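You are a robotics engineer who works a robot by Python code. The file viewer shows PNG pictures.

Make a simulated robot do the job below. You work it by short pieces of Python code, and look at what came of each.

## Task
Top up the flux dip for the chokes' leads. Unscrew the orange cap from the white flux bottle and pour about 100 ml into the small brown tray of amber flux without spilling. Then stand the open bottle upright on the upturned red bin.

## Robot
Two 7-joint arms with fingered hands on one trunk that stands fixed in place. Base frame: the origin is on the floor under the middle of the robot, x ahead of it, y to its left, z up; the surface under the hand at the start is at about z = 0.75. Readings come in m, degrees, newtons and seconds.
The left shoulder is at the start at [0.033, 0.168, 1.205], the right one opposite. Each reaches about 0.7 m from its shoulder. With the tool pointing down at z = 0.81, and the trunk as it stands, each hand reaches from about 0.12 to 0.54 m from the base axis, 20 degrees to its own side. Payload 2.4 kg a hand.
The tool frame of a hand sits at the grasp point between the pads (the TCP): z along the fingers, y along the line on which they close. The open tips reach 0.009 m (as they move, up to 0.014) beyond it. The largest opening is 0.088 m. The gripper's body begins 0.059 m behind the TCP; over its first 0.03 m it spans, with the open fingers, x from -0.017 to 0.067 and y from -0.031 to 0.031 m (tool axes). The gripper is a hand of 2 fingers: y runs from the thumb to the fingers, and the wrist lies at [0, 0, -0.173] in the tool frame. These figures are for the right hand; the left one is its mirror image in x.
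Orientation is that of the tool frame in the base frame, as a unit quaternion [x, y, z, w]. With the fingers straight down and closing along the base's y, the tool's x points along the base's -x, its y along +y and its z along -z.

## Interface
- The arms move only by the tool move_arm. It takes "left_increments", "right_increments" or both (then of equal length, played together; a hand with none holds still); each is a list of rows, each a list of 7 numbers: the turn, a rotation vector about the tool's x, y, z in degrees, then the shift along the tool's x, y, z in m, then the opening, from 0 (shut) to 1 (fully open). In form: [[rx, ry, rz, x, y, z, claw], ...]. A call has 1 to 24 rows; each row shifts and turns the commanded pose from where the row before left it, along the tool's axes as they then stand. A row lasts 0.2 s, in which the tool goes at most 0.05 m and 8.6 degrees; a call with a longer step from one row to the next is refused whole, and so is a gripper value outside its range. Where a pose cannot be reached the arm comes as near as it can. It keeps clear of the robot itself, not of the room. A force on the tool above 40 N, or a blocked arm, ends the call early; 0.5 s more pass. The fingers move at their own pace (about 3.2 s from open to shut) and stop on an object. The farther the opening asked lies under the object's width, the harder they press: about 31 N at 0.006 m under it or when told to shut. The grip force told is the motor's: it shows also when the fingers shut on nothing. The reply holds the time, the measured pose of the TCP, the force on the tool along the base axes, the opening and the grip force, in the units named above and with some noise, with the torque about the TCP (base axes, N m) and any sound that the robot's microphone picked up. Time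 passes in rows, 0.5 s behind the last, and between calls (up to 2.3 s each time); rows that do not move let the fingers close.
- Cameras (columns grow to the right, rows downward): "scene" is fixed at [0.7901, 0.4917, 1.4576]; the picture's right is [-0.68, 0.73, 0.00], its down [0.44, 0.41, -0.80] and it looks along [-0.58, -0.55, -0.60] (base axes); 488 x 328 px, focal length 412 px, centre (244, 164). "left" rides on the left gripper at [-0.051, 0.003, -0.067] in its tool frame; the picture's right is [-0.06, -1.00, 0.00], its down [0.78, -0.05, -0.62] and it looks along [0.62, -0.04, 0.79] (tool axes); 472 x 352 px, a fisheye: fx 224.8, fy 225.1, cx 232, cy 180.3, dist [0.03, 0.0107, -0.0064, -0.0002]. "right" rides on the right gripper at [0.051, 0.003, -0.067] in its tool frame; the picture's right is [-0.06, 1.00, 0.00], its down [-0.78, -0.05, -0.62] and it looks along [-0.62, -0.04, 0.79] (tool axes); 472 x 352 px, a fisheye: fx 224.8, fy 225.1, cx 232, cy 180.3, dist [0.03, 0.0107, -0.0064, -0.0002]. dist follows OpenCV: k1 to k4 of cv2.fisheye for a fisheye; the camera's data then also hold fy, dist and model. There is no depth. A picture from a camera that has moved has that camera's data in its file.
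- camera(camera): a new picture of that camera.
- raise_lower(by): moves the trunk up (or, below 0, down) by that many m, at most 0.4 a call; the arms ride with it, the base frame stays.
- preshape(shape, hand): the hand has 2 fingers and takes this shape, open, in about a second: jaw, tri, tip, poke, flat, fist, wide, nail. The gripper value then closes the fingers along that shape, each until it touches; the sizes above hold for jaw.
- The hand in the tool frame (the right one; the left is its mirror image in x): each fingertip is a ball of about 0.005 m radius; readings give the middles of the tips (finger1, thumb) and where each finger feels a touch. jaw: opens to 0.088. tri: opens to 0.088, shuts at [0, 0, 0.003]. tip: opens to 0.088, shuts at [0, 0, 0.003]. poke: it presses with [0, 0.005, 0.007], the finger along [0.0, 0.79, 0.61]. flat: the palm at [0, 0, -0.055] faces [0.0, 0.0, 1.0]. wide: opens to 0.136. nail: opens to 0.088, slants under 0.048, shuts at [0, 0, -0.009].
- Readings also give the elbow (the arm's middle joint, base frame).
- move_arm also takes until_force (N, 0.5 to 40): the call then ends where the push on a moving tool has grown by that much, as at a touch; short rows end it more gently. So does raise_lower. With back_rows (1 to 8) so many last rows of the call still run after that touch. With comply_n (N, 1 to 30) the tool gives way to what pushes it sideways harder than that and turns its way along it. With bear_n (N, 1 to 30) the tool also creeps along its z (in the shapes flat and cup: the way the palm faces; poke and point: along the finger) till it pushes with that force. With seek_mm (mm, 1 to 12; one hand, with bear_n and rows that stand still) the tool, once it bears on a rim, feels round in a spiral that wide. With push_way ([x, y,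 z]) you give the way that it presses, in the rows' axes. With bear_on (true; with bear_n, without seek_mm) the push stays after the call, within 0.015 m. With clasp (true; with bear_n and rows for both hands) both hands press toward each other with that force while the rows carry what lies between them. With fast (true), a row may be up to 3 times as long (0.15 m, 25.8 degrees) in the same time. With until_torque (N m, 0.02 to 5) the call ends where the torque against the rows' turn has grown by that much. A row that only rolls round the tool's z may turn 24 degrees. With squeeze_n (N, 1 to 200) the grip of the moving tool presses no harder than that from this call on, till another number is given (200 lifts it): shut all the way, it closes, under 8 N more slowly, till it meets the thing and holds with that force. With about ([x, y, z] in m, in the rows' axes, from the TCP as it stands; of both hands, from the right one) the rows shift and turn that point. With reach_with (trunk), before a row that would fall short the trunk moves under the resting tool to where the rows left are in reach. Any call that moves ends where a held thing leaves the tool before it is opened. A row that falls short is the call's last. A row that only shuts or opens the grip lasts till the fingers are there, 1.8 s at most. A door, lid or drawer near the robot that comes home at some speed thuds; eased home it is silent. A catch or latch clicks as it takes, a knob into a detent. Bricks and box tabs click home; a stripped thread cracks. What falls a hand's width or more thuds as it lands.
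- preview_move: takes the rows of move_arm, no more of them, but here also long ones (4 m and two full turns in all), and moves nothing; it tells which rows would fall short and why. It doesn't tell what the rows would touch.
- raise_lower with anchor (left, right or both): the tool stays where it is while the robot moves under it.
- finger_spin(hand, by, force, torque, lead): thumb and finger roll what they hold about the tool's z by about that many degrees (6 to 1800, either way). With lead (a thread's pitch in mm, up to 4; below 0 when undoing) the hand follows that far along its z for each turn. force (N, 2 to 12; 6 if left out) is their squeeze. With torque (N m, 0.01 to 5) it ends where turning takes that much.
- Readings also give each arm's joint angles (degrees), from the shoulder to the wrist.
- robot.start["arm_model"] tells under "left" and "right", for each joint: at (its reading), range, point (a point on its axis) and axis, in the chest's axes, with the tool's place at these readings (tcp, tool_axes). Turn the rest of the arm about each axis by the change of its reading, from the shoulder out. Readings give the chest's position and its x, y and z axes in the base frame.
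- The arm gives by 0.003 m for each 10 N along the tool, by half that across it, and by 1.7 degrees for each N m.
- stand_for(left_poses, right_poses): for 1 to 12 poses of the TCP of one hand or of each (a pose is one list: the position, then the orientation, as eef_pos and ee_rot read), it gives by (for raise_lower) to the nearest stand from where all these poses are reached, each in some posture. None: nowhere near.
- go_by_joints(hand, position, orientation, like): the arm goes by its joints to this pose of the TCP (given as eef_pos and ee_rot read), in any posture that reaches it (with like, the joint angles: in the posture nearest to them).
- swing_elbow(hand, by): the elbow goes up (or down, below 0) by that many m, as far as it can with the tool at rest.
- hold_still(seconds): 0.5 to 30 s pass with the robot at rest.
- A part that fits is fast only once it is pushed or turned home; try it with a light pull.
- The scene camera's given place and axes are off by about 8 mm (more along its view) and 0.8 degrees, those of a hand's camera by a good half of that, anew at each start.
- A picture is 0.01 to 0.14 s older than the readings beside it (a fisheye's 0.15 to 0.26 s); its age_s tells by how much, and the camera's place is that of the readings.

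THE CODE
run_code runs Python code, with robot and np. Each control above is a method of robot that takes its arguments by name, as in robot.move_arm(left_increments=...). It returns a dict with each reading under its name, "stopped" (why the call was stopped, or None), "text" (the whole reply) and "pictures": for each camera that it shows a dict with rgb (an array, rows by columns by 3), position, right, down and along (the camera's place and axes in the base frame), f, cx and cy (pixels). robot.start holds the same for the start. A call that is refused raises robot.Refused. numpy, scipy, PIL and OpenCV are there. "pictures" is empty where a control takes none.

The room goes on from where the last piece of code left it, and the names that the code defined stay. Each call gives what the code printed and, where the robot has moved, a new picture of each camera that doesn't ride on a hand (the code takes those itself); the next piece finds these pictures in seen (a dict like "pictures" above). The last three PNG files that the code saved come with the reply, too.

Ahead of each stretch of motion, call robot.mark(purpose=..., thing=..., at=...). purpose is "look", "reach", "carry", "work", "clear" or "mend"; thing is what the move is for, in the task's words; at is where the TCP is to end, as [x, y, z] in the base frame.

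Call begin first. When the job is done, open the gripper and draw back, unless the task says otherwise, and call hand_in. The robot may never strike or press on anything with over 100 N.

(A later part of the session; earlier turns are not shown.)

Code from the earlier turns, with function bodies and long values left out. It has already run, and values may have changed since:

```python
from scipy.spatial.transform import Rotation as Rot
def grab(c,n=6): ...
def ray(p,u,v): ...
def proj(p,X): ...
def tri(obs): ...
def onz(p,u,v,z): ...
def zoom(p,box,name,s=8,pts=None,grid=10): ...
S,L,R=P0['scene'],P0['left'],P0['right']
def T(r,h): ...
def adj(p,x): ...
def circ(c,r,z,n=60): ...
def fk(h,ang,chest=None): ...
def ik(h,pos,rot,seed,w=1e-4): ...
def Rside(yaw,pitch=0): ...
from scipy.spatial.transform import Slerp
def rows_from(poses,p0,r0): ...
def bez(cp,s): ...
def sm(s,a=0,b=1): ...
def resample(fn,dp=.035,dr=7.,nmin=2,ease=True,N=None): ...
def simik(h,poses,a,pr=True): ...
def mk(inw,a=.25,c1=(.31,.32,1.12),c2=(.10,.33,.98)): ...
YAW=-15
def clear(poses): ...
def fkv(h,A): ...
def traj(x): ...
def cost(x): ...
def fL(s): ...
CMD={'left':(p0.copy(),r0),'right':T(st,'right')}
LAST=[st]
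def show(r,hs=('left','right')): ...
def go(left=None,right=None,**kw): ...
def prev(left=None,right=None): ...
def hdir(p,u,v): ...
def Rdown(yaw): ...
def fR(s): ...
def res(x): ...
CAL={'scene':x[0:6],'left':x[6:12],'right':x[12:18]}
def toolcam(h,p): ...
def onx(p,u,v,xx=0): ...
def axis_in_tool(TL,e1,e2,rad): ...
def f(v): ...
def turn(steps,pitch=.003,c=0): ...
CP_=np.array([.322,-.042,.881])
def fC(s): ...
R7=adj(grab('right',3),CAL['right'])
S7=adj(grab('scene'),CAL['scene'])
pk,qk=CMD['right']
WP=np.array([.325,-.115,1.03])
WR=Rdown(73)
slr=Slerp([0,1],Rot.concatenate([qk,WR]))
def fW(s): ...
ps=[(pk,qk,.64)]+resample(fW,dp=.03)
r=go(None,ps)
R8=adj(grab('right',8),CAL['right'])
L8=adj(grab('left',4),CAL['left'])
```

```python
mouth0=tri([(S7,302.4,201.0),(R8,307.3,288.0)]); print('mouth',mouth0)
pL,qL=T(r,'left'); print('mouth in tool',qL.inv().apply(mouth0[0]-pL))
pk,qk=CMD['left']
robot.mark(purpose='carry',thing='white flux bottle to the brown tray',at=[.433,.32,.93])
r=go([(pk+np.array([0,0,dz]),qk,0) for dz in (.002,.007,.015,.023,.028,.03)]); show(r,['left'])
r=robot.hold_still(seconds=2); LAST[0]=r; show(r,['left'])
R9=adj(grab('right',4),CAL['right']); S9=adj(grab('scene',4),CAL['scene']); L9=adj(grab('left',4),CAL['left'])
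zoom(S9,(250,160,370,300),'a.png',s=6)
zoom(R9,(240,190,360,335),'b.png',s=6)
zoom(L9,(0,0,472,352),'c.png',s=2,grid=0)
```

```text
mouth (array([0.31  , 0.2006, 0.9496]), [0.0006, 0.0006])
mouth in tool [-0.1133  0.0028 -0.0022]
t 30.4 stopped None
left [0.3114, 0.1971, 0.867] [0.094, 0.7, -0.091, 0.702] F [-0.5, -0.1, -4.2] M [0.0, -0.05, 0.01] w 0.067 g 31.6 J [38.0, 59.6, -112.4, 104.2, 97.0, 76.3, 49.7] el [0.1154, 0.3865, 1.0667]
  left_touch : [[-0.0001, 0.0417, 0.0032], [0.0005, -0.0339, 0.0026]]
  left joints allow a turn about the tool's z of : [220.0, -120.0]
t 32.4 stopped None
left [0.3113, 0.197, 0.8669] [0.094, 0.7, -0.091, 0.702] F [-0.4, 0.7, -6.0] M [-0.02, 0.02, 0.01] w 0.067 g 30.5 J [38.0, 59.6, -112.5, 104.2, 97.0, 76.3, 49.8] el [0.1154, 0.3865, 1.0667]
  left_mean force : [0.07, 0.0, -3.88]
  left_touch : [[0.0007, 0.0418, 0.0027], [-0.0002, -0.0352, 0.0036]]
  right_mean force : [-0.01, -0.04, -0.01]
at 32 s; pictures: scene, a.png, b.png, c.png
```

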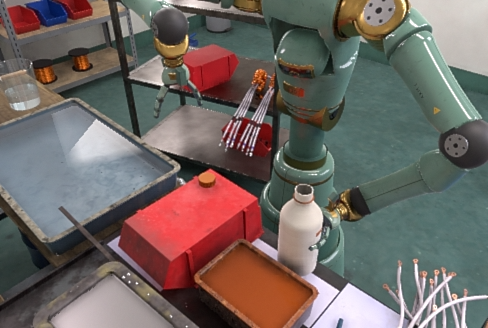

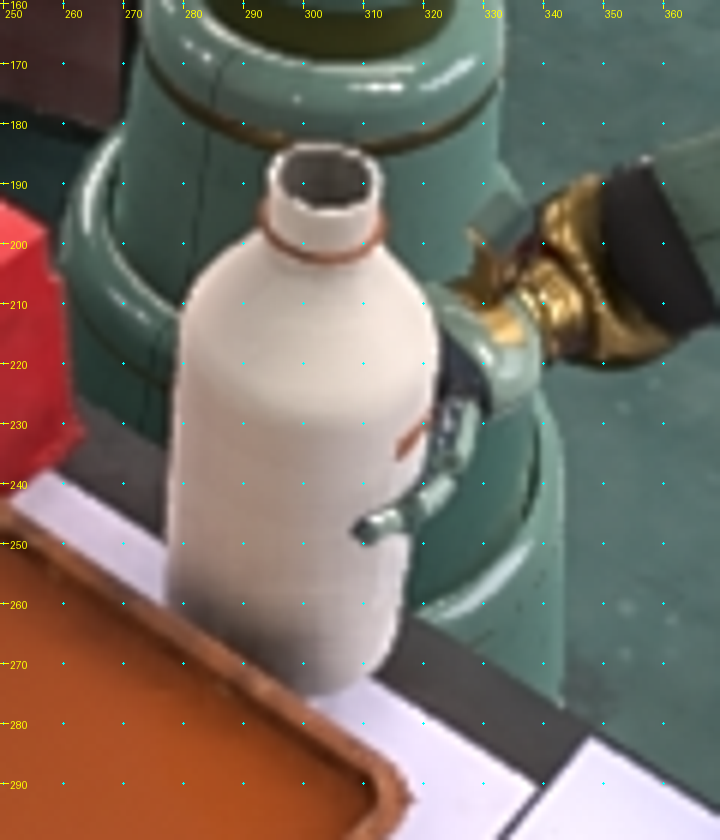

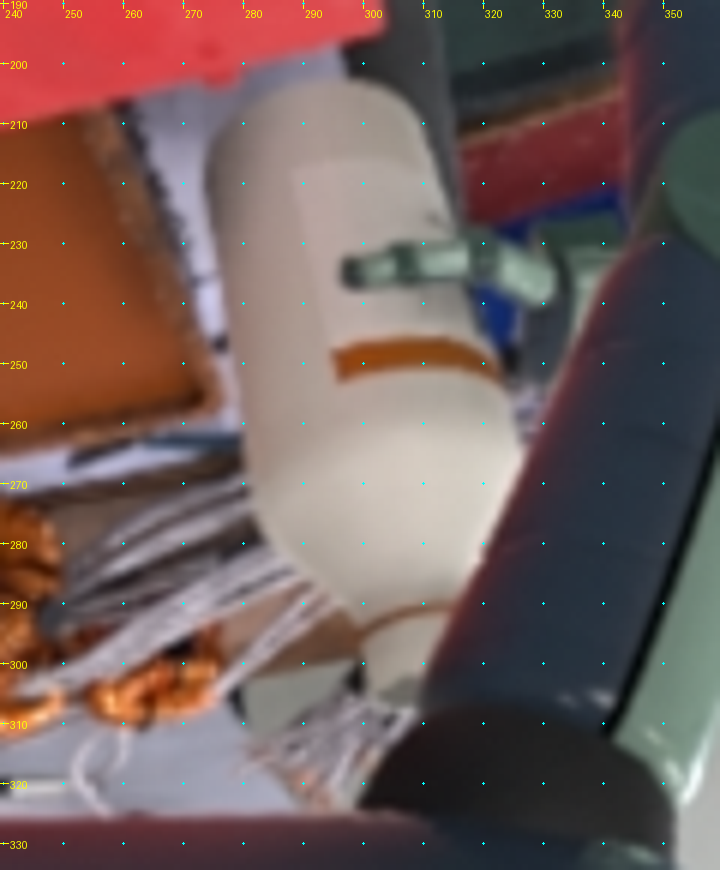

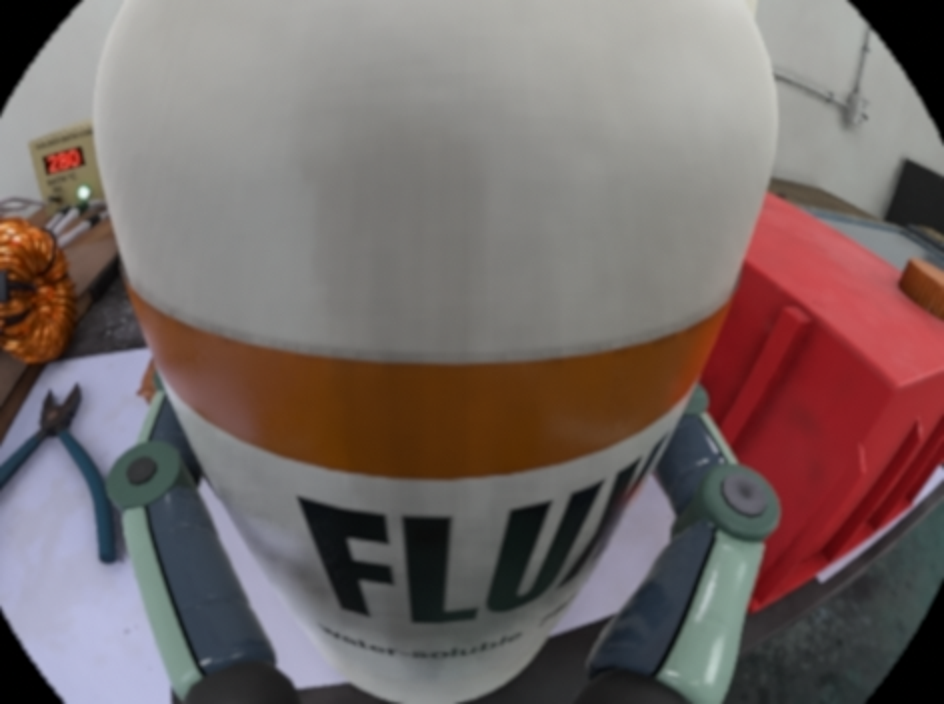

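```python
prof_h=np.array([0,.003,.128,.136,.145,.155,.165,.173,.179,.1995]); prof_r=np.array([.037,.040,.040,.0392,.036,.030,.023,.018,.0165,.0165])
BO=np.array([.0863,.003,-.003])   # bottle base centre in left tool frame; axis is -x
def bpts(hs=None,n=36,dr=0):
    hs=prof_h if hs is None else hs; a=np.linspace(0,2*np.pi,n,endpoint=False)
    return np.vstack([BO+np.c_[np.full(n,-h),(np.interp(h,prof_h,prof_r)+dr)*np.cos(a),(np.interp(h,prof_h,prof_r)+dr)*np.sin(a)] for h in hs])
pL,qL=T(r,'left'); X=pL+qL.apply(bpts(n=60))
zoom(S9,(260,170,350,290),'a.png',s=8,pts=proj(S9,X),grid=0); zoom(R9,(260,195,350,315),'b.png',s=8,pts=proj(R9,X),grid=0)
g=.001
hh,yy,zz=np.meshgrid(np.arange(.002,.1995,g)+g/2,np.arange(-.04,.04,g)+g/2,np.arange(-.04,.04,g)+g/2,indexing='ij')
ins=np.hypot(yy,zz)<np.interp(hh,prof_h,prof_r)-.0013; hh,yy=hh[ins],yy[ins]
print('total',ins.sum()*g**3*1e6)
def cap_ml(th):
    t=np.radians(th); return ((hh-.1995)*np.cos(t)+(yy+.0152)*np.sin(t)<0).sum()*g**3*1e6
print({t:round(cap_ml(t)) for t in range(60,96,2)})
for uv in [(224.5,265.3),(273,257.3)]: print(onz(R8,*uv,.821))
print(onz(adj(R,CAL['right']),368,124,.821),onz(adj(R,CAL['right']),378,100,.821),onz(adj(R,CAL['right']),373.5,100,.821))
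print('choke',tri([(R8,236,279),(adj(R,CAL['right']),406,135)]),tri([(R8,236,296),(adj(R,CAL['right']),419,141)]))
```

```text
total 748.488
{60: 699, 62: 689, 64: 677, 66: 662, 68: 645, 70: 624, 72: 599, 74: 567, 76: 525, 78: 479, 80: 430, 82: 380, 84: 329, 86: 278, 88: 228, 90: 183, 92: 135, 94: 95}
[0.4921 0.2791 0.821 ]
[0.3739 0.2864 0.821 ]
[0.4875 0.2829 0.821 ] [0.432  0.2946 0.821 ] [0.4328 0.2833 0.821 ]
choke (array([0.5268, 0.4441, 0.7783]), [0.0067, 0.0067]) (array([0.5187, 0.438 , 0.8368]), [0.0001, 0.0001])
at 32 s; pictures: a.png, b.png
```

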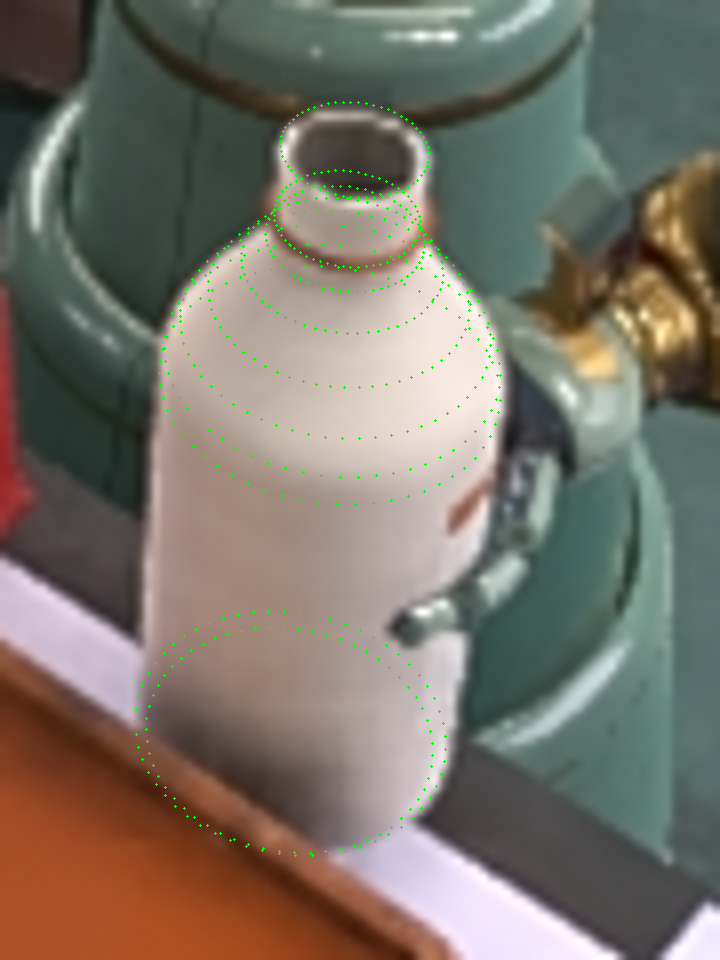

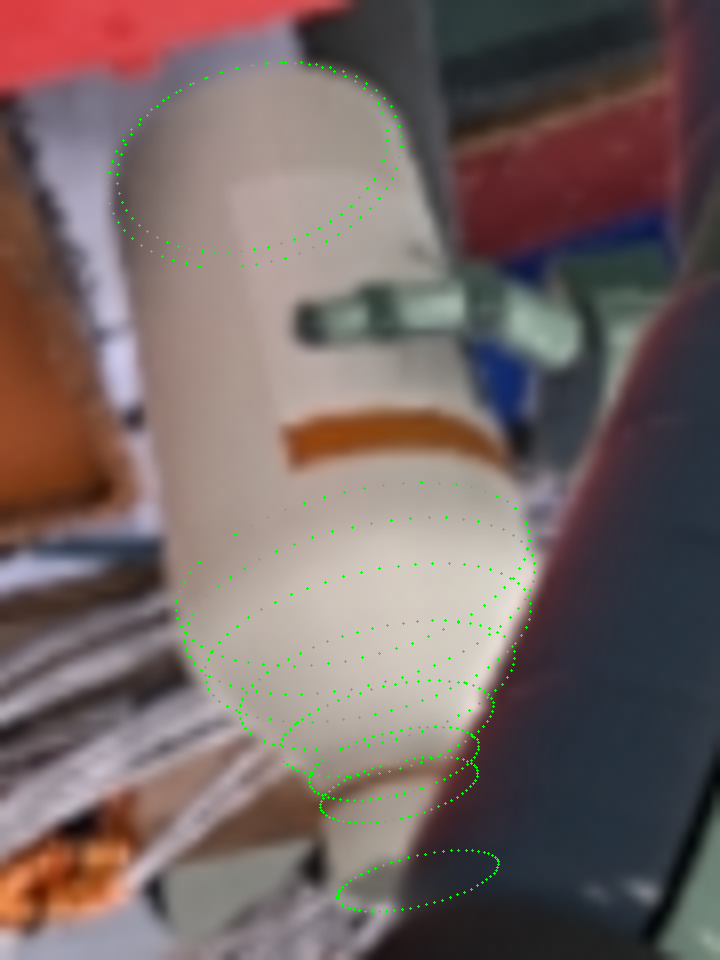

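```python
LIP=BO+np.array([-.1995,-.0165,0])
PY=4
def Rp(th,yaw=PY): return Rside(yaw)*Rot.from_euler('z',th,degrees=True)
def lipat(th): return np.array([.431,np.interp(th,[50,80],[.222,.215]),np.interp(th,[0,45,60,70,80,90],[1.04,.965,.926,.902,.881,.869])])
def pose_th(th):
    q=Rp(th); return lipat(th)-q.apply(LIP),q,0
HAND=np.array([[sx*.009,sy*y,z] for sx in (-1,1) for sy in (-1,1) for y,z in ((.046,.008),(.053,-.012),(.053,-.032),(.035,-.06),(.035,-.09))]+[[-.067,sy*.015,z] for sy in(-1,1) for z in (-.06,-.09)]+[[.045*np.cos(a),.045*np.sin(a),-.173] for a in np.arange(0,6.3,.5)])
ALL=np.vstack([bpts(np.r_[0,np.arange(.003,.2,.006)]),HAND])
BOX=dict(tray=([.359,.092,.7],[.504,.296,.822]),wires=([.2,.42,.7],[.5,.6,.815]),choke=([.478,.405,.7],[.6,.6,.85]),bin=([.275,-.09,.7],[.53,.08,.863]),cap=([.30,-.062,.86],[.34,-.022,.882]))
def clr(poses):
    o={}
    for k,(a,b) in BOX.items():
        o[k]=round(float(min(np.linalg.norm(np.maximum(np.maximum(a-(p+q.apply(ALL)),(p+q.apply(ALL))-b),0),axis=1).min() for p,q,_ in poses)),3)
    return o
for th in (55,60,65,70,75,80,84,88,92): print(th,pose_th(th)[0],clr([pose_th(th)]))
pk,qk=CMD['left']; pe=pose_th(60)[0]
def fP(s): return bez([pk,pk+[0,.01,.085],(.41,.27,.97),pe+[0,-.02,.035],pe],s),Rp(60*np.clip((s-.3)/.7,0,1)**1.5,YAW+(PY-YAW)*sm(s,0,.8)),0
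ps=resample(fP,dp=.014,dr=4.5); print(len(ps),clr(ps))
for p,q,_ in ps: print(p,p+q.apply(LIP),round(np.degrees(np.arccos(-q.apply([1,0,0])[2]))))
print(prev(ps[:-2]+[pose_th(80),pose_th(93)]))
```

```text
55 [0.427  0.3213 0.8851] {'tray': 0.015, 'wires': 0.033, 'choke': 0.021, 'bin': 0.162, 'cap': 0.267}
60 [0.4267 0.3244 0.8811] {'tray': 0.011, 'wires': 0.028, 'choke': 0.02, 'bin': 0.156, 'cap': 0.263}
65 [0.4264 0.3267 0.8784] {'tray': 0.012, 'wires': 0.024, 'choke': 0.02, 'bin': 0.151, 'cap': 0.26}
70 [0.4263 0.3283 0.876 ] {'tray': 0.008, 'wires': 0.02, 'choke': 0.02, 'bin': 0.146, 'cap': 0.258}
75 [0.4261 0.3289 0.8752] {'tray': 0.009, 'wires': 0.017, 'choke': 0.021, 'bin': 0.143, 'cap': 0.256}
80 [0.4261 0.3288 0.8746] {'tray': 0.013, 'wires': 0.017, 'choke': 0.022, 'bin': 0.14, 'cap': 0.254}
84 [0.426  0.3289 0.8778] {'tray': 0.017, 'wires': 0.021, 'choke': 0.024, 'bin': 0.14, 'cap': 0.253}
88 [0.4261 0.3285 0.8809] {'tray': 0.02, 'wires': 0.028, 'choke': 0.028, 'bin': 0.139, 'cap': 0.252}
92 [0.4261 0.3276 0.8864] {'tray': 0.025, 'wires': 0.038, 'choke': 0.034, 'bin': 0.139, 'cap': 0.251}
24 {'tray': 0.001, 'wires': 0.028, 'choke': 0.02, 'bin': 0.072, 'cap': 0.174}
code31:20: RuntimeWarning: invalid value encountered in arccos
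  for p,q,_ in ps: print(p,p+q.apply(LIP),round(np.degrees(np.arccos(-q.apply([1,0,0])[2]))))
Traceback (most recent call last):
  File "code31", line 20, in <module>
    for p,q,_ in ps: print(p,p+q.apply(LIP),round(np.degrees(np.arccos(-q.apply([1,0,0])[2]))))
                                            ~~~~~^^^^^^^^^^^^^^^^^^^^^^^^^^^^^^^^^^^^^^^^^^^^^
ValueError: cannot convert float NaN to integer
at 32 s; pictures: none, as the robot has not moved
```

```python
def lipat(th): return np.array([.431,np.interp(th,[50,80],[.222,.215]),np.interp(th,[0,45,60,70,80,90],[1.04,.975,.935,.908,.884,.870])])
def tilt(q): return float(np.degrees(np.arccos(np.clip(-q.apply([1,0,0])[2],-1,1))))
pe=pose_th(60)[0]
def fP(s): return bez([pk,pk+[-.005,.015,.11],(.39,.275,.975),pe+[0,-.01,.04],pe],s),Rp(60*np.clip((s-.35)/.65,0,1)**1.5,YAW+(PY-YAW)*sm(s,0,.8)),0
ps=resample(fP,dp=.014,dr=4.5,N=24); print(len(ps),clr(ps),clr([pose_th(t) for t in range(60,93,2)]))
for p,q,_ in ps: print(p,p+q.apply(LIP),round(tilt(q)))
print(prev(ps[:-2]+[pose_th(80),pose_th(93)]))
```

```text
24 {'tray': 0.006, 'wires': 0.033, 'choke': 0.02, 'bin': 0.072, 'cap': 0.175} {'tray': 0.012, 'wires': 0.019, 'choke': 0.02, 'bin': 0.139, 'cap': 0.251}
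[0.3119 0.2002 0.8697] [0.3056 0.1879 0.9829] 0
[0.312  0.2018 0.8791] [0.3056 0.1896 0.9923] 0
[0.3131 0.2051 0.893 ] [0.3068 0.1928 1.0062] 0
[0.3158 0.2093 0.9064] [0.3096 0.1969 1.0196] 0
[0.32   0.2147 0.9189] [0.314  0.2023 1.0321] 0
[0.326  0.2214 0.93  ] [0.3203 0.2088 1.0432] 0
[0.3337 0.2291 0.9392] [0.3284 0.2164 1.0524] 0
[0.3428 0.2378 0.9461] [0.3378 0.2248 1.0593] 0
[0.3528 0.247  0.9505] [0.3482 0.2332 1.0636] 0
[0.3632 0.2566 0.9523] [0.3588 0.2383 1.0648] 3
[0.3738 0.2662 0.9519] [0.3697 0.2413 1.0632] 6
[0.3839 0.2756 0.9495] [0.3807 0.2427 1.0586] 10
[0.3927 0.2838 0.9457] [0.3904 0.2427 1.052 ] 14
[0.4001 0.291  0.941 ] [0.3991 0.2418 1.0439] 19
[0.4064 0.2973 0.9358] [0.4065 0.2401 1.0344] 23
[0.4117 0.3029 0.9302] [0.4129 0.238  1.024 ] 28
[0.4161 0.3077 0.9244] [0.4181 0.2356 1.0127] 32
[0.4196 0.3118 0.9185] [0.4221 0.2329 1.0008] 37
[0.4223 0.3154 0.9126] [0.4252 0.2301 0.9883] 42
[0.4243 0.3184 0.9068] [0.4276 0.2273 0.9754] 46
[0.4256 0.3209 0.9011] [0.4294 0.2246 0.9622] 51
[0.4264 0.3229 0.8955] [0.4305 0.2221 0.9487] 55
[0.4267 0.3239 0.8919] [0.4309 0.2204 0.9395] 58
[0.4267 0.3244 0.8901] [0.431  0.2197 0.935 ] 60
every row is in reach
left fingertips at the last pose, as now bent (base frame): [[0.428, 0.323, 0.936], [0.428, 0.328, 0.855]]
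at 32 s; pictures: scene
```

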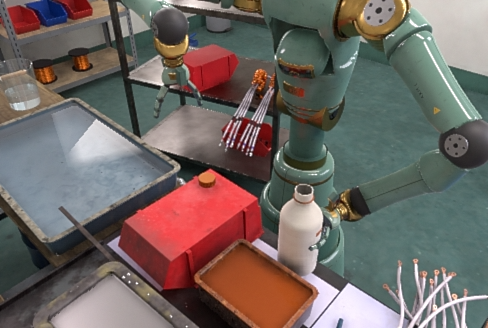

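```python
def fP(s): return bez([pk,pk+[-.002,.008,.075],pk+[0,.04,.115],(.415,.29,.97),pe+[0,-.008,.035],pe],s),Rp(60*np.clip((s-.4)/.6,0,1)**1.5,YAW+(PY-YAW)*sm(s,0,.8)),0
ps=resample(fP,dp=.014,dr=4.5,N=24); c=clr(ps); print(c); t=prev(ps); print(t)
if c['tray']>=.008 and t.startswith('every'):
    robot.mark(purpose='carry',thing='white flux bottle to the brown tray',at=[float(v) for v in pe])
    r=go(ps); show(r,['left'])
    r=robot.hold_still(seconds=2.5); LAST[0]=r; show(r,['left'])
    R10=adj(grab('right',4),CAL['right']); S10=adj(grab('scene',6),CAL['scene']); L10=adj(grab('left',3),CAL['left'])
    pL,qL=T(r,'left'); X=pL+qL.apply(bpts([0.003,.128,.1995],n=50)); print(tilt(qL),pL+qL.apply(LIP))
    zoom(S10,(180,190,380,328),'a.png',s=6,pts=proj(S10,X),grid=0)
    zoom(R10,(160,190,340,335),'b.png',s=6,pts=proj(R10,X),grid=0)
    zoom(L10,(0,0,472,352),'c.png',s=2,grid=0)
```

```text
{'tray': 0.008, 'wires': 0.033, 'choke': 0.02, 'bin': 0.072, 'cap': 0.174}
every row is in reach
left fingertips at the last pose, as now bent (base frame): [[0.427, 0.344, 0.93], [0.43, 0.304, 0.86]]
t 37.6 stopped None
left [0.4249, 0.3218, 0.8907] [0.334, 0.623, 0.374, 0.6] F [-0.5, 0.8, -4.7] M [-0.09, -0.04, -0.01] w 0.0666 g 30.8 J [52.2, 62.3, -110.1, 90.3, 116.3, 68.1, -0.4] el [0.1388, 0.3949, 1.1014]
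  left_touch : [[0.0001, 0.0411, 0.0024], [0.0, -0.0352, 0.0018]]
  left joints allow a turn about the tool's z of : [180.0, -170.0]
t 40.1 stopped None
left [0.4249, 0.3219, 0.8908] [0.334, 0.623, 0.374, 0.6] F [-0.1, 0.2, -3.0] M [-0.12, 0.03, -0.02] w 0.0666 g 31.1 J [52.2, 62.4, -110.0, 90.3, 116.3, 68.1, -0.3] el [0.1388, 0.3949, 1.1014]
  left_mean force : [0.14, -0.06, -3.72]
  left_touch : [[0.0001, 0.0407, 0.0027], [0.0, -0.0353, 0.0015]]
  right_mean force : [-0.09, -0.06, 0.05]
60.13311524720354 [0.4287 0.217  0.9355]
at 40 s; pictures: scene, a.png, b.png, c.png
```

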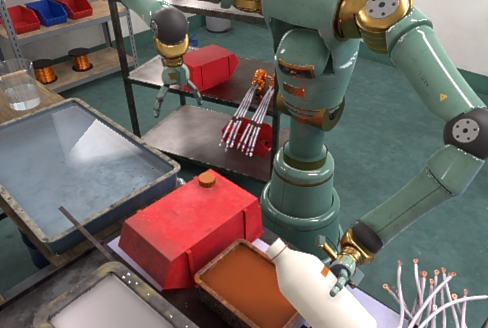

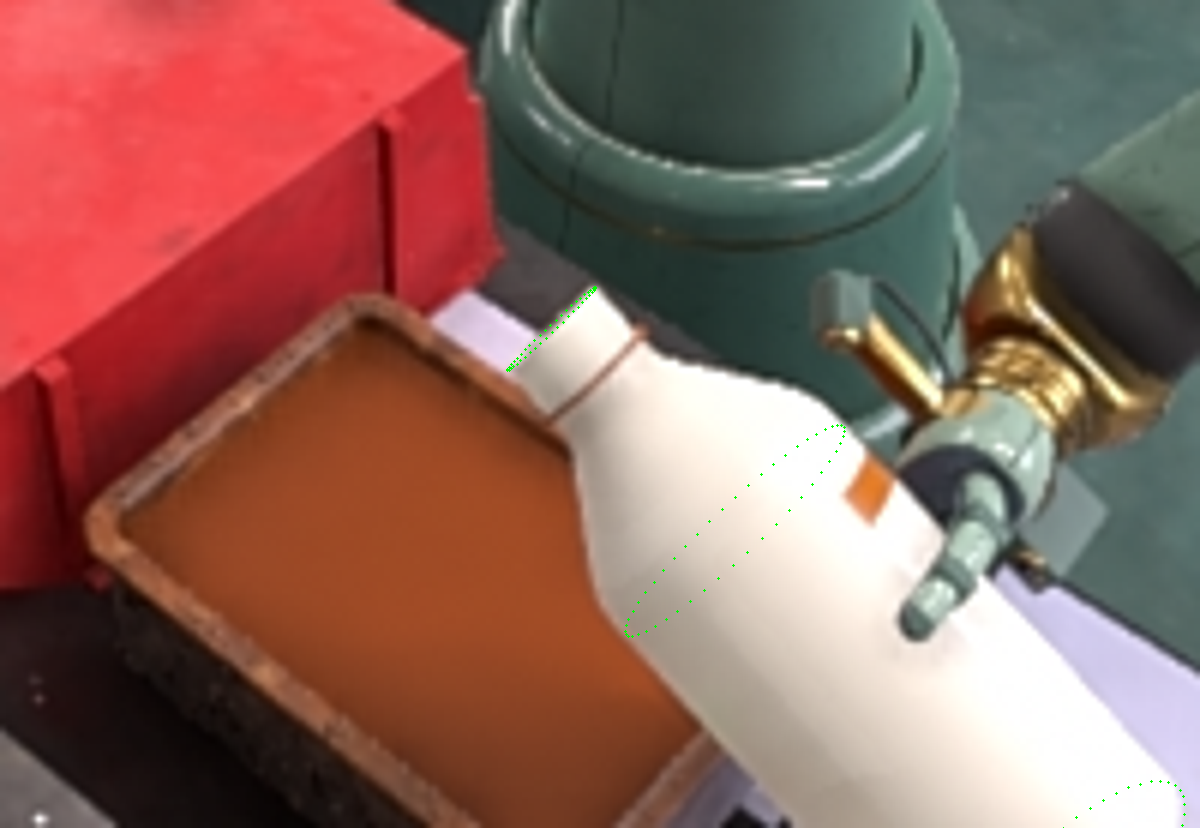

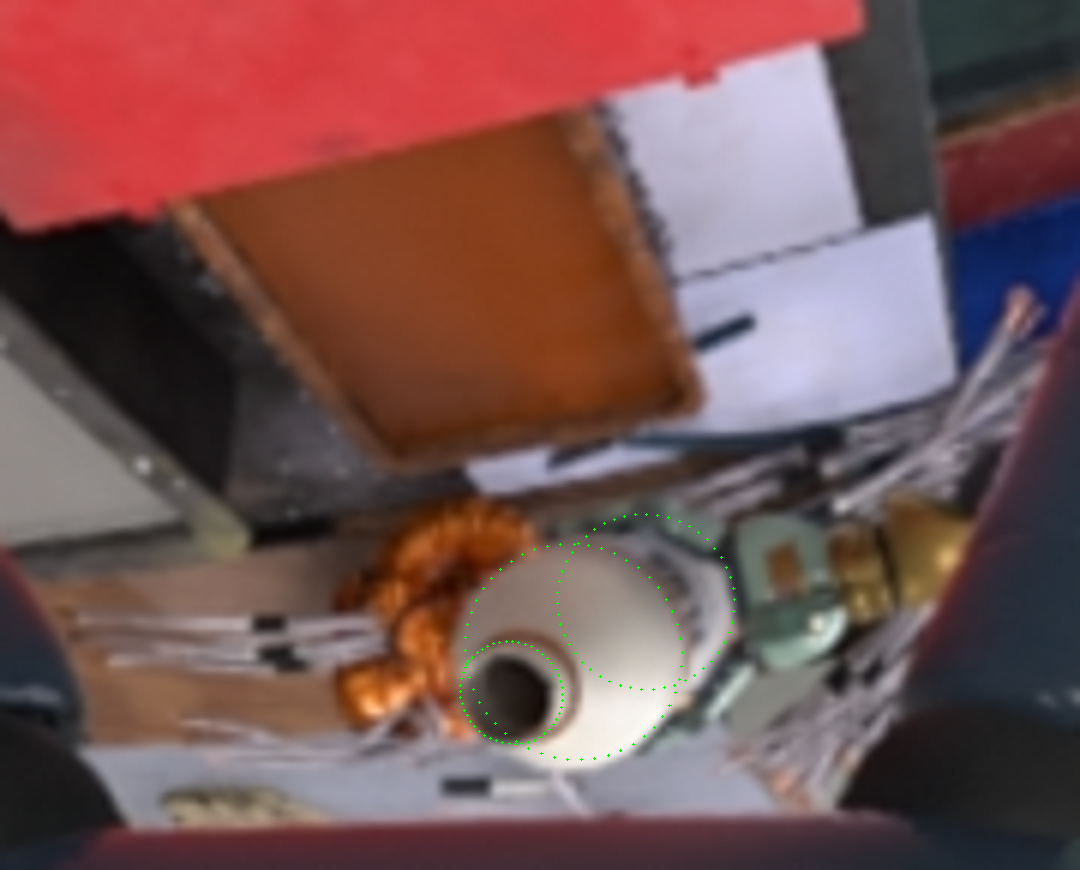

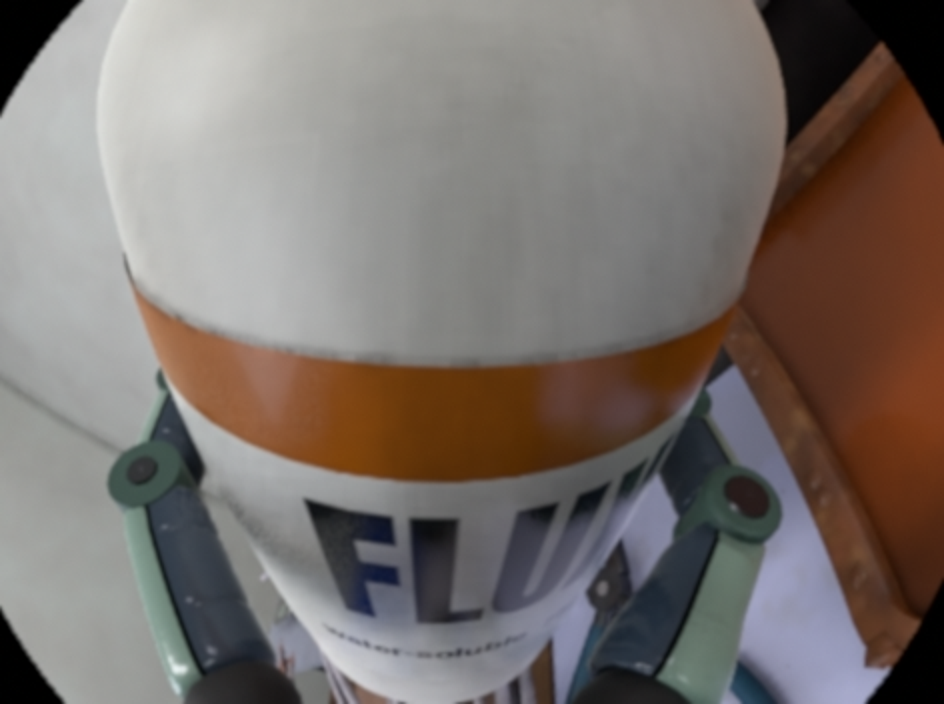

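```python
OFF=np.array([.002,.004,0])
def pth(th):
    p,q,c=pose_th(th); return p+OFF*min(1,max(0,(th-60)/8)),q,c
LOG=[(0,2,-3.88),(60,2.5,-3.72)]
def weigh(sec):
    r=robot.hold_still(seconds=sec); LAST[0]=r; th=tilt(T(r,'left')[1]); LOG.append((round(th,2),sec,r['left_mean force'][2]))
    print('t',r['time'],'tilt',round(th,2),r['left_mean force'],r['right_mean force'],r['left_wrist_torque'],[k+':'+str(r[k]) for k in r if 'sound' in k or 'heard' in k]); return r
def look(n=3):
    Rr=adj(grab('right',n),CAL['right']); Ss=adj(grab('scene',n),CAL['scene']); Ll=adj(grab('left',n),CAL['left'])
    zoom(Ss,(180,190,380,328),'a.png',s=5,grid=0); zoom(Rr,(180,200,320,330),'b.png',s=7,grid=0); zoom(Ll,(0,0,472,352),'c.png',s=2,grid=0)
    return Ss,Ll,Rr
robot.mark(purpose='work',thing='pour about 100 ml of flux into the brown tray',at=[float(v) for v in pth(87)[0]])
r=go([pth(t) for t in (60.7,62,64,66,68,70,71.3,72)]); show(r,['left'])
r=weigh(5); V72=look(4)
```

```text
t 42.0 stopped None
left [0.4284, 0.3297, 0.8826] [0.395, 0.586, 0.436, 0.557] F [-0.5, -0.5, -3.7] M [-0.05, -0.05, -0.01] w 0.0659 g 31.4 J [51.5, 61.0, -110.6, 86.3, 115.5, 68.3, -9.3] el [0.1383, 0.3915, 1.0947]
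  left_touch : [[0.0006, 0.0411, 0.0028], [-0.0001, -0.0366, 0.0015]]
  left joints allow a turn about the tool's z of : [170.0, -180.0]
t 47.0 tilt 71.92 [0.11, 0.04, -3.89] [0.06, -0.02, 0.13] [-0.06, -0.03, -0.03] []
at 47 s; pictures: scene, a.png, b.png, c.png
```

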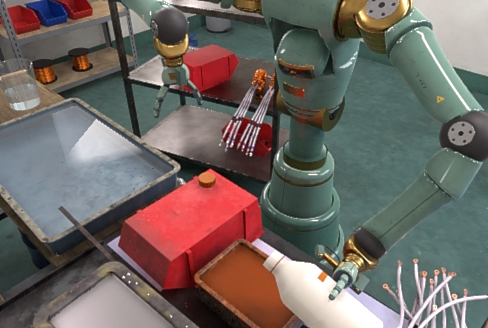

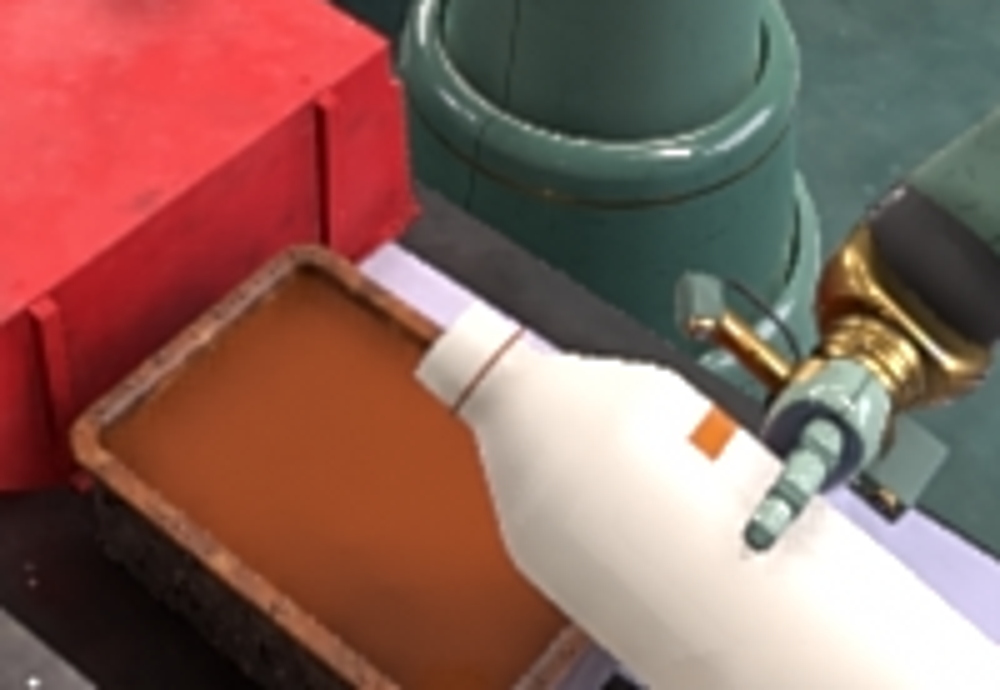

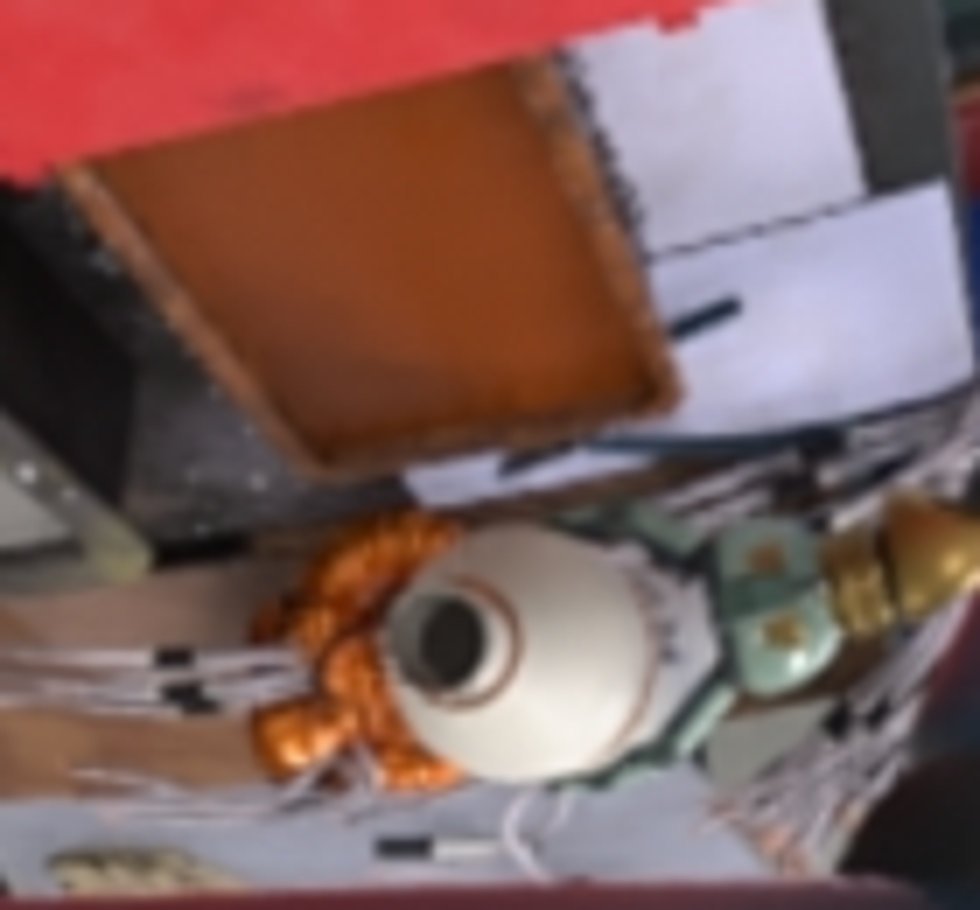

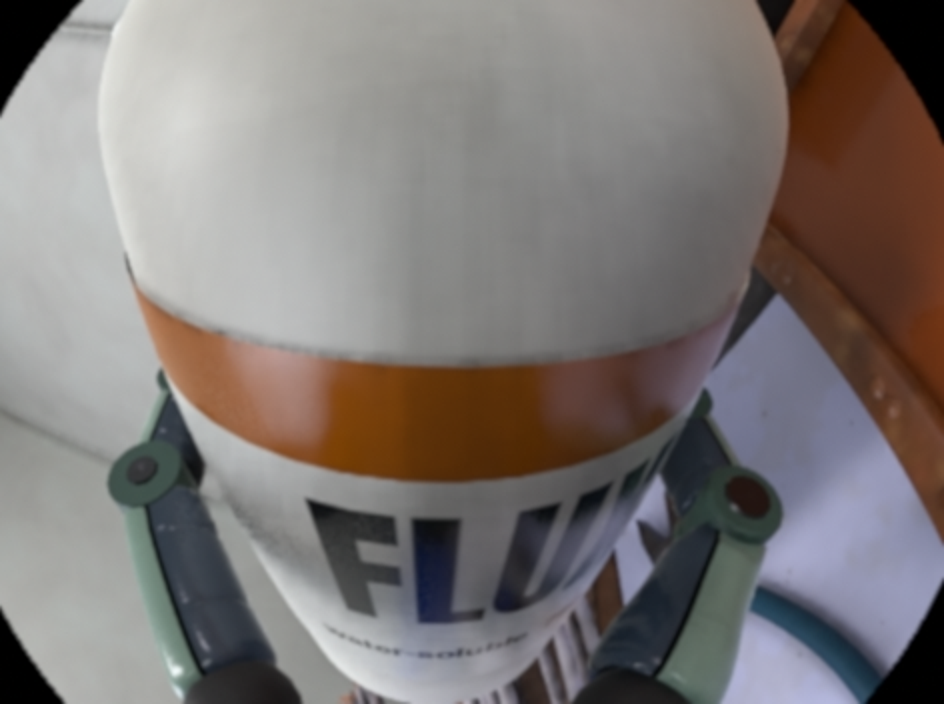

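```python
r=go([pth(t) for t in (72.5,73.3,74.2,75,75.5)]); show(r,['left'])
r=weigh(1.5); V75=look(3)
```

```text
t 48.3 stopped None
left [0.4291, 0.3296, 0.8805] [0.413, 0.572, 0.453, 0.544] F [0.2, 0.0, -4.2] M [-0.1, -0.03, -0.01] w 0.0658 g 31.0 J [51.5, 60.7, -110.7, 85.9, 115.5, 68.3, -12.5] el [0.1416, 0.3925, 1.0946]
  left_touch : [[0.0006, 0.0406, 0.0032], [-0.0001, -0.0352, 0.0016]]
  left joints allow a turn about the tool's z of : [170.0, -190.0]
t 49.8 tilt 75.68 [0.12, 0.07, -3.99] [0.12, -0.09, -0.13] [-0.06, 0.02, -0.03] []
at 50 s; pictures: scene, a.png, b.png, c.png
```

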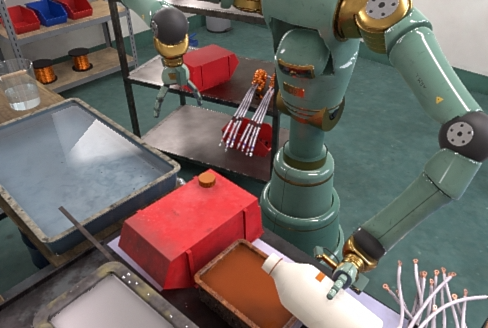

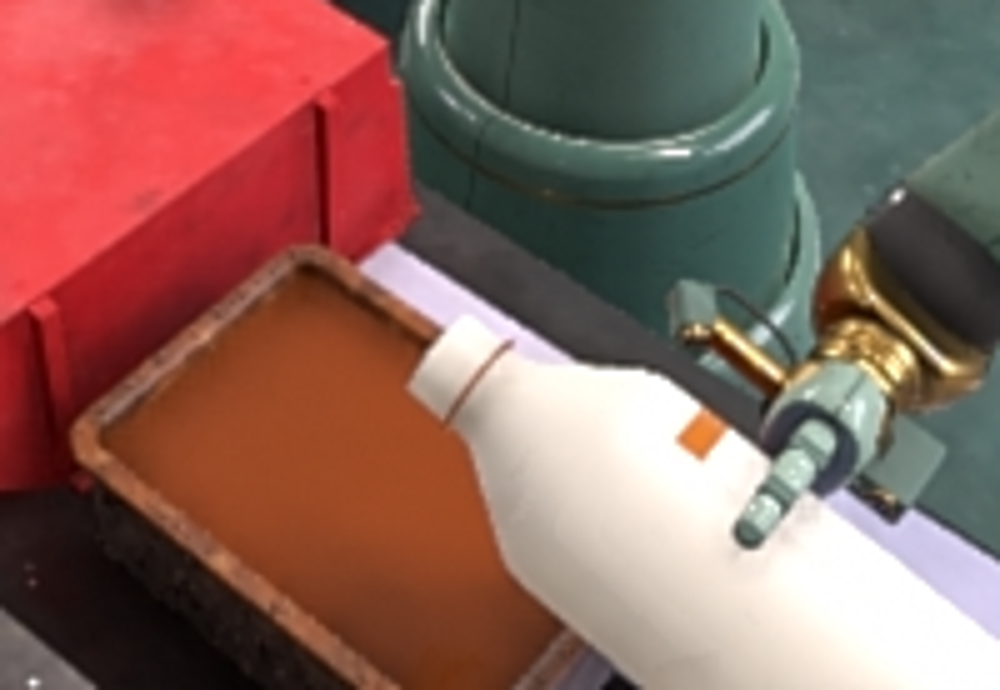

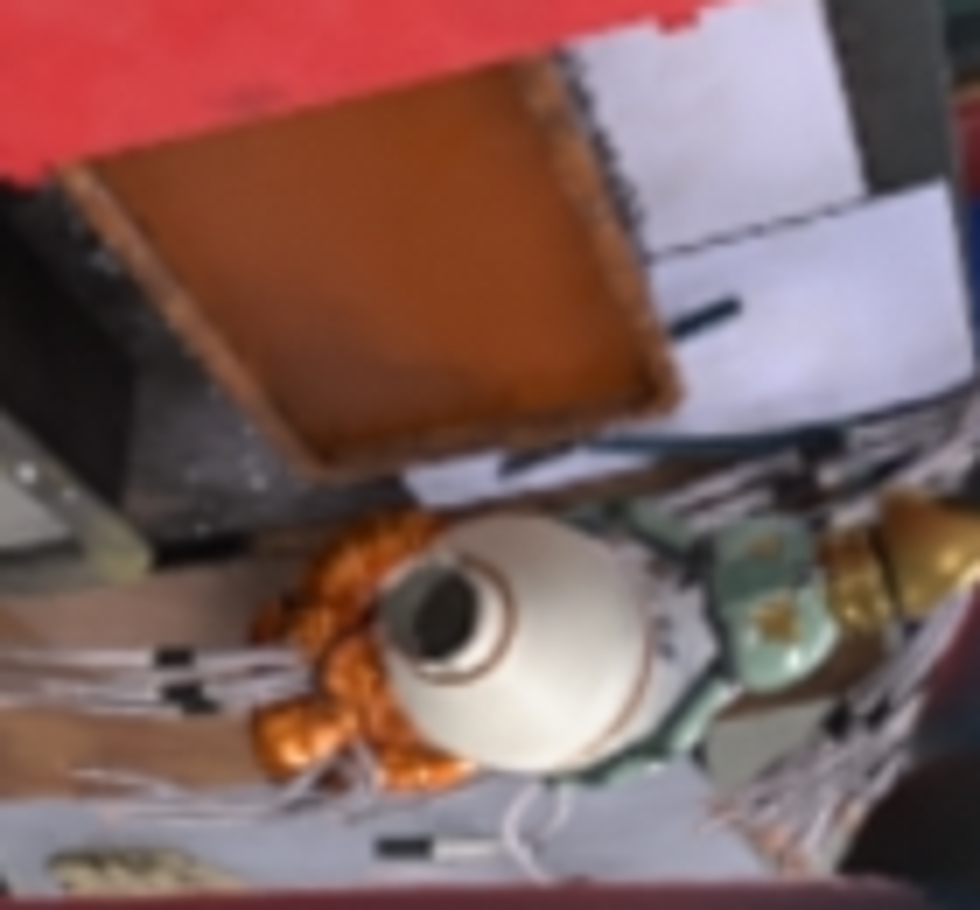

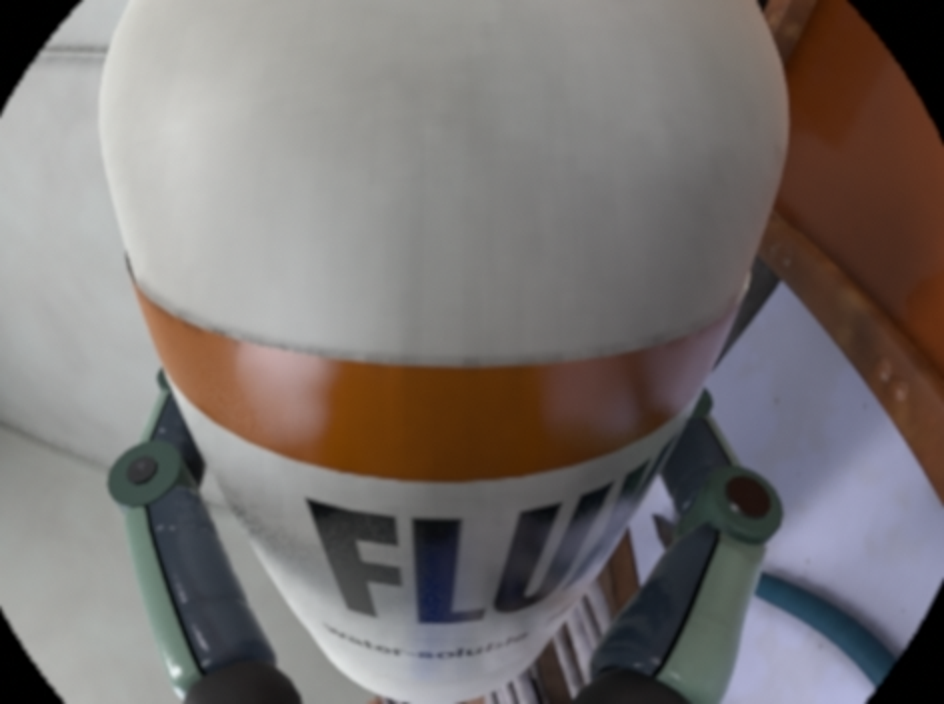

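```python
r=go([pth(t) for t in (76,76.8,77.5,78)]); show(r,['left'])
r=weigh(1.5); V78=look(3)
```

```text
t 51.1 stopped None
left [0.4289, 0.3308, 0.8798] [0.426, 0.564, 0.466, 0.532] F [0.4, 0.9, -3.2] M [-0.07, -0.03, -0.01] w 0.0657 g 30.9 J [51.4, 60.5, -110.8, 85.5, 115.5, 68.3, -15.0] el [0.1415, 0.3906, 1.0963]
  left_touch : [[-0.0006, 0.0413, 0.0026], [-0.0005, -0.0359, 0.0022]]
  left joints allow a turn about the tool's z of : [160.0, -190.0]
t 52.6 tilt 78.28 [0.11, -0.16, -3.61] [0.3, 0.04, 0.13] [-0.08, -0.01, 0.0] []
at 53 s; pictures: scene, a.png, b.png, c.png
```

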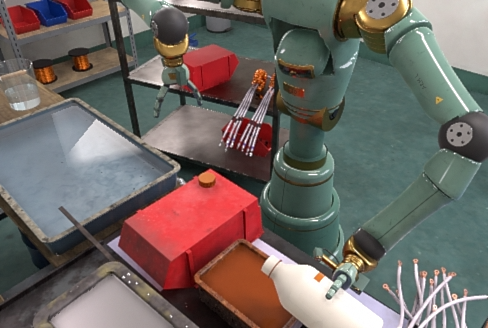

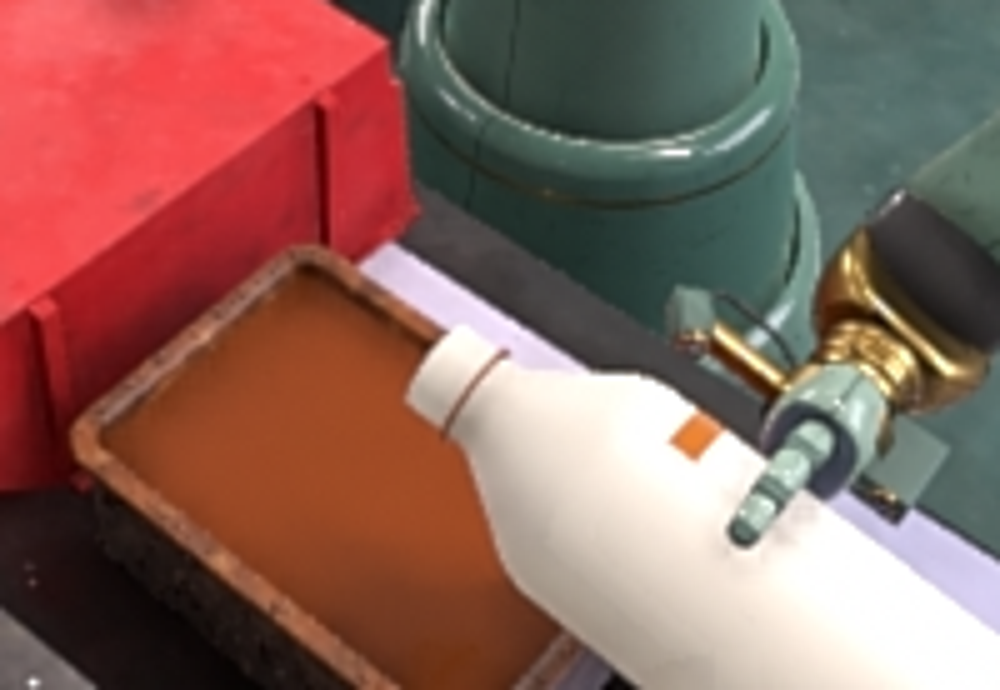

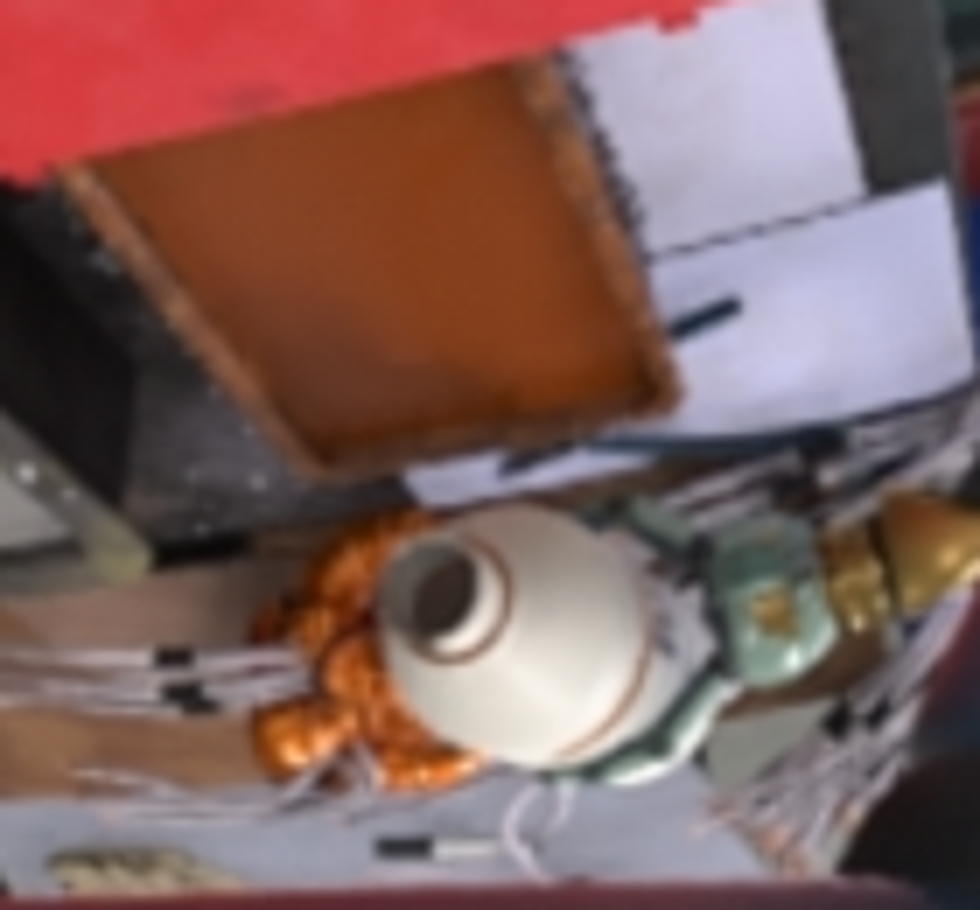

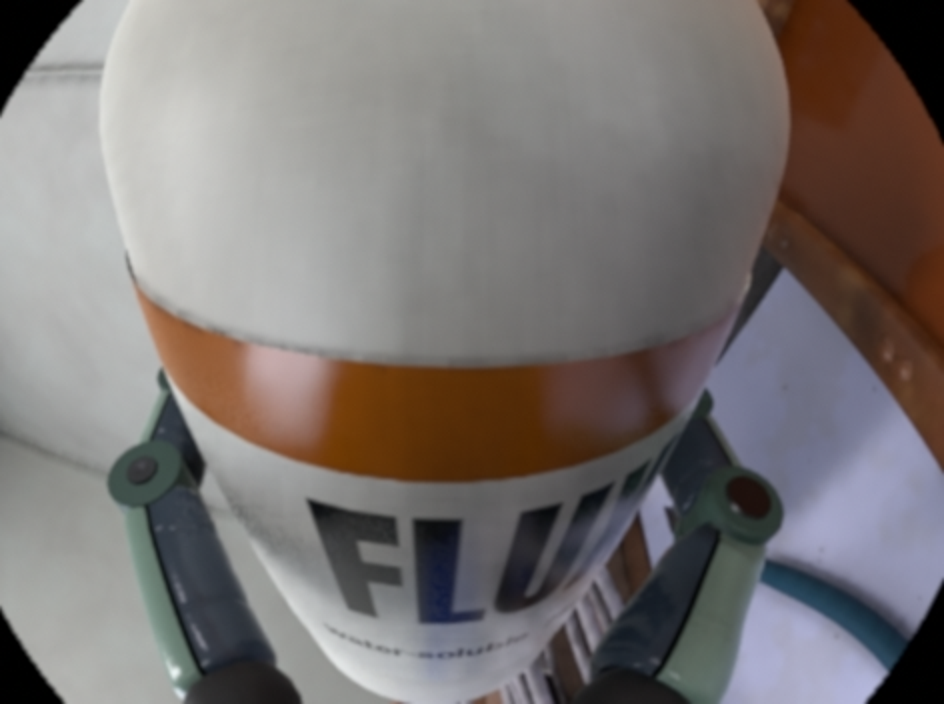

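```python
r=weigh(12)
W0=-sum(s*f for _,s,f in LOG)/sum(s for _,s,f in LOG); print('W0',W0)
SB=adj(grab('scene',12),CAL['scene'])
r=go([pth(t) for t in (78.5,79.3,80)]); show(r,['left'])
r=weigh(1); V80=look(3)
```

```text
t 64.6 tilt 78.28 [-0.09, -0.02, -3.71] [0.04, 0.08, -0.12] [-0.05, -0.06, 0.01] []
W0 3.7726530612244895
t 65.3 stopped None
left [0.4268, 0.3312, 0.8795] [0.435, 0.556, 0.475, 0.526] F [-0.6, -0.1, -3.6] M [-0.04, -0.02, 0.0] w 0.0657 g 30.5 J [51.3, 60.5, -110.9, 85.4, 115.4, 68.5, -16.7] el [0.1446, 0.3931, 1.0943]
  left_touch : [[0.0011, 0.0414, 0.0033], [-0.0004, -0.0359, 0.002]]
  left joints allow a turn about the tool's z of : [160.0, -190.0]
t 66.3 tilt 80.12 [-0.13, 0.08, -3.76] [-0.09, -0.11, -0.02] [-0.05, -0.01, 0.02] []
at 66 s; pictures: scene, a.png, b.png, c.png
```

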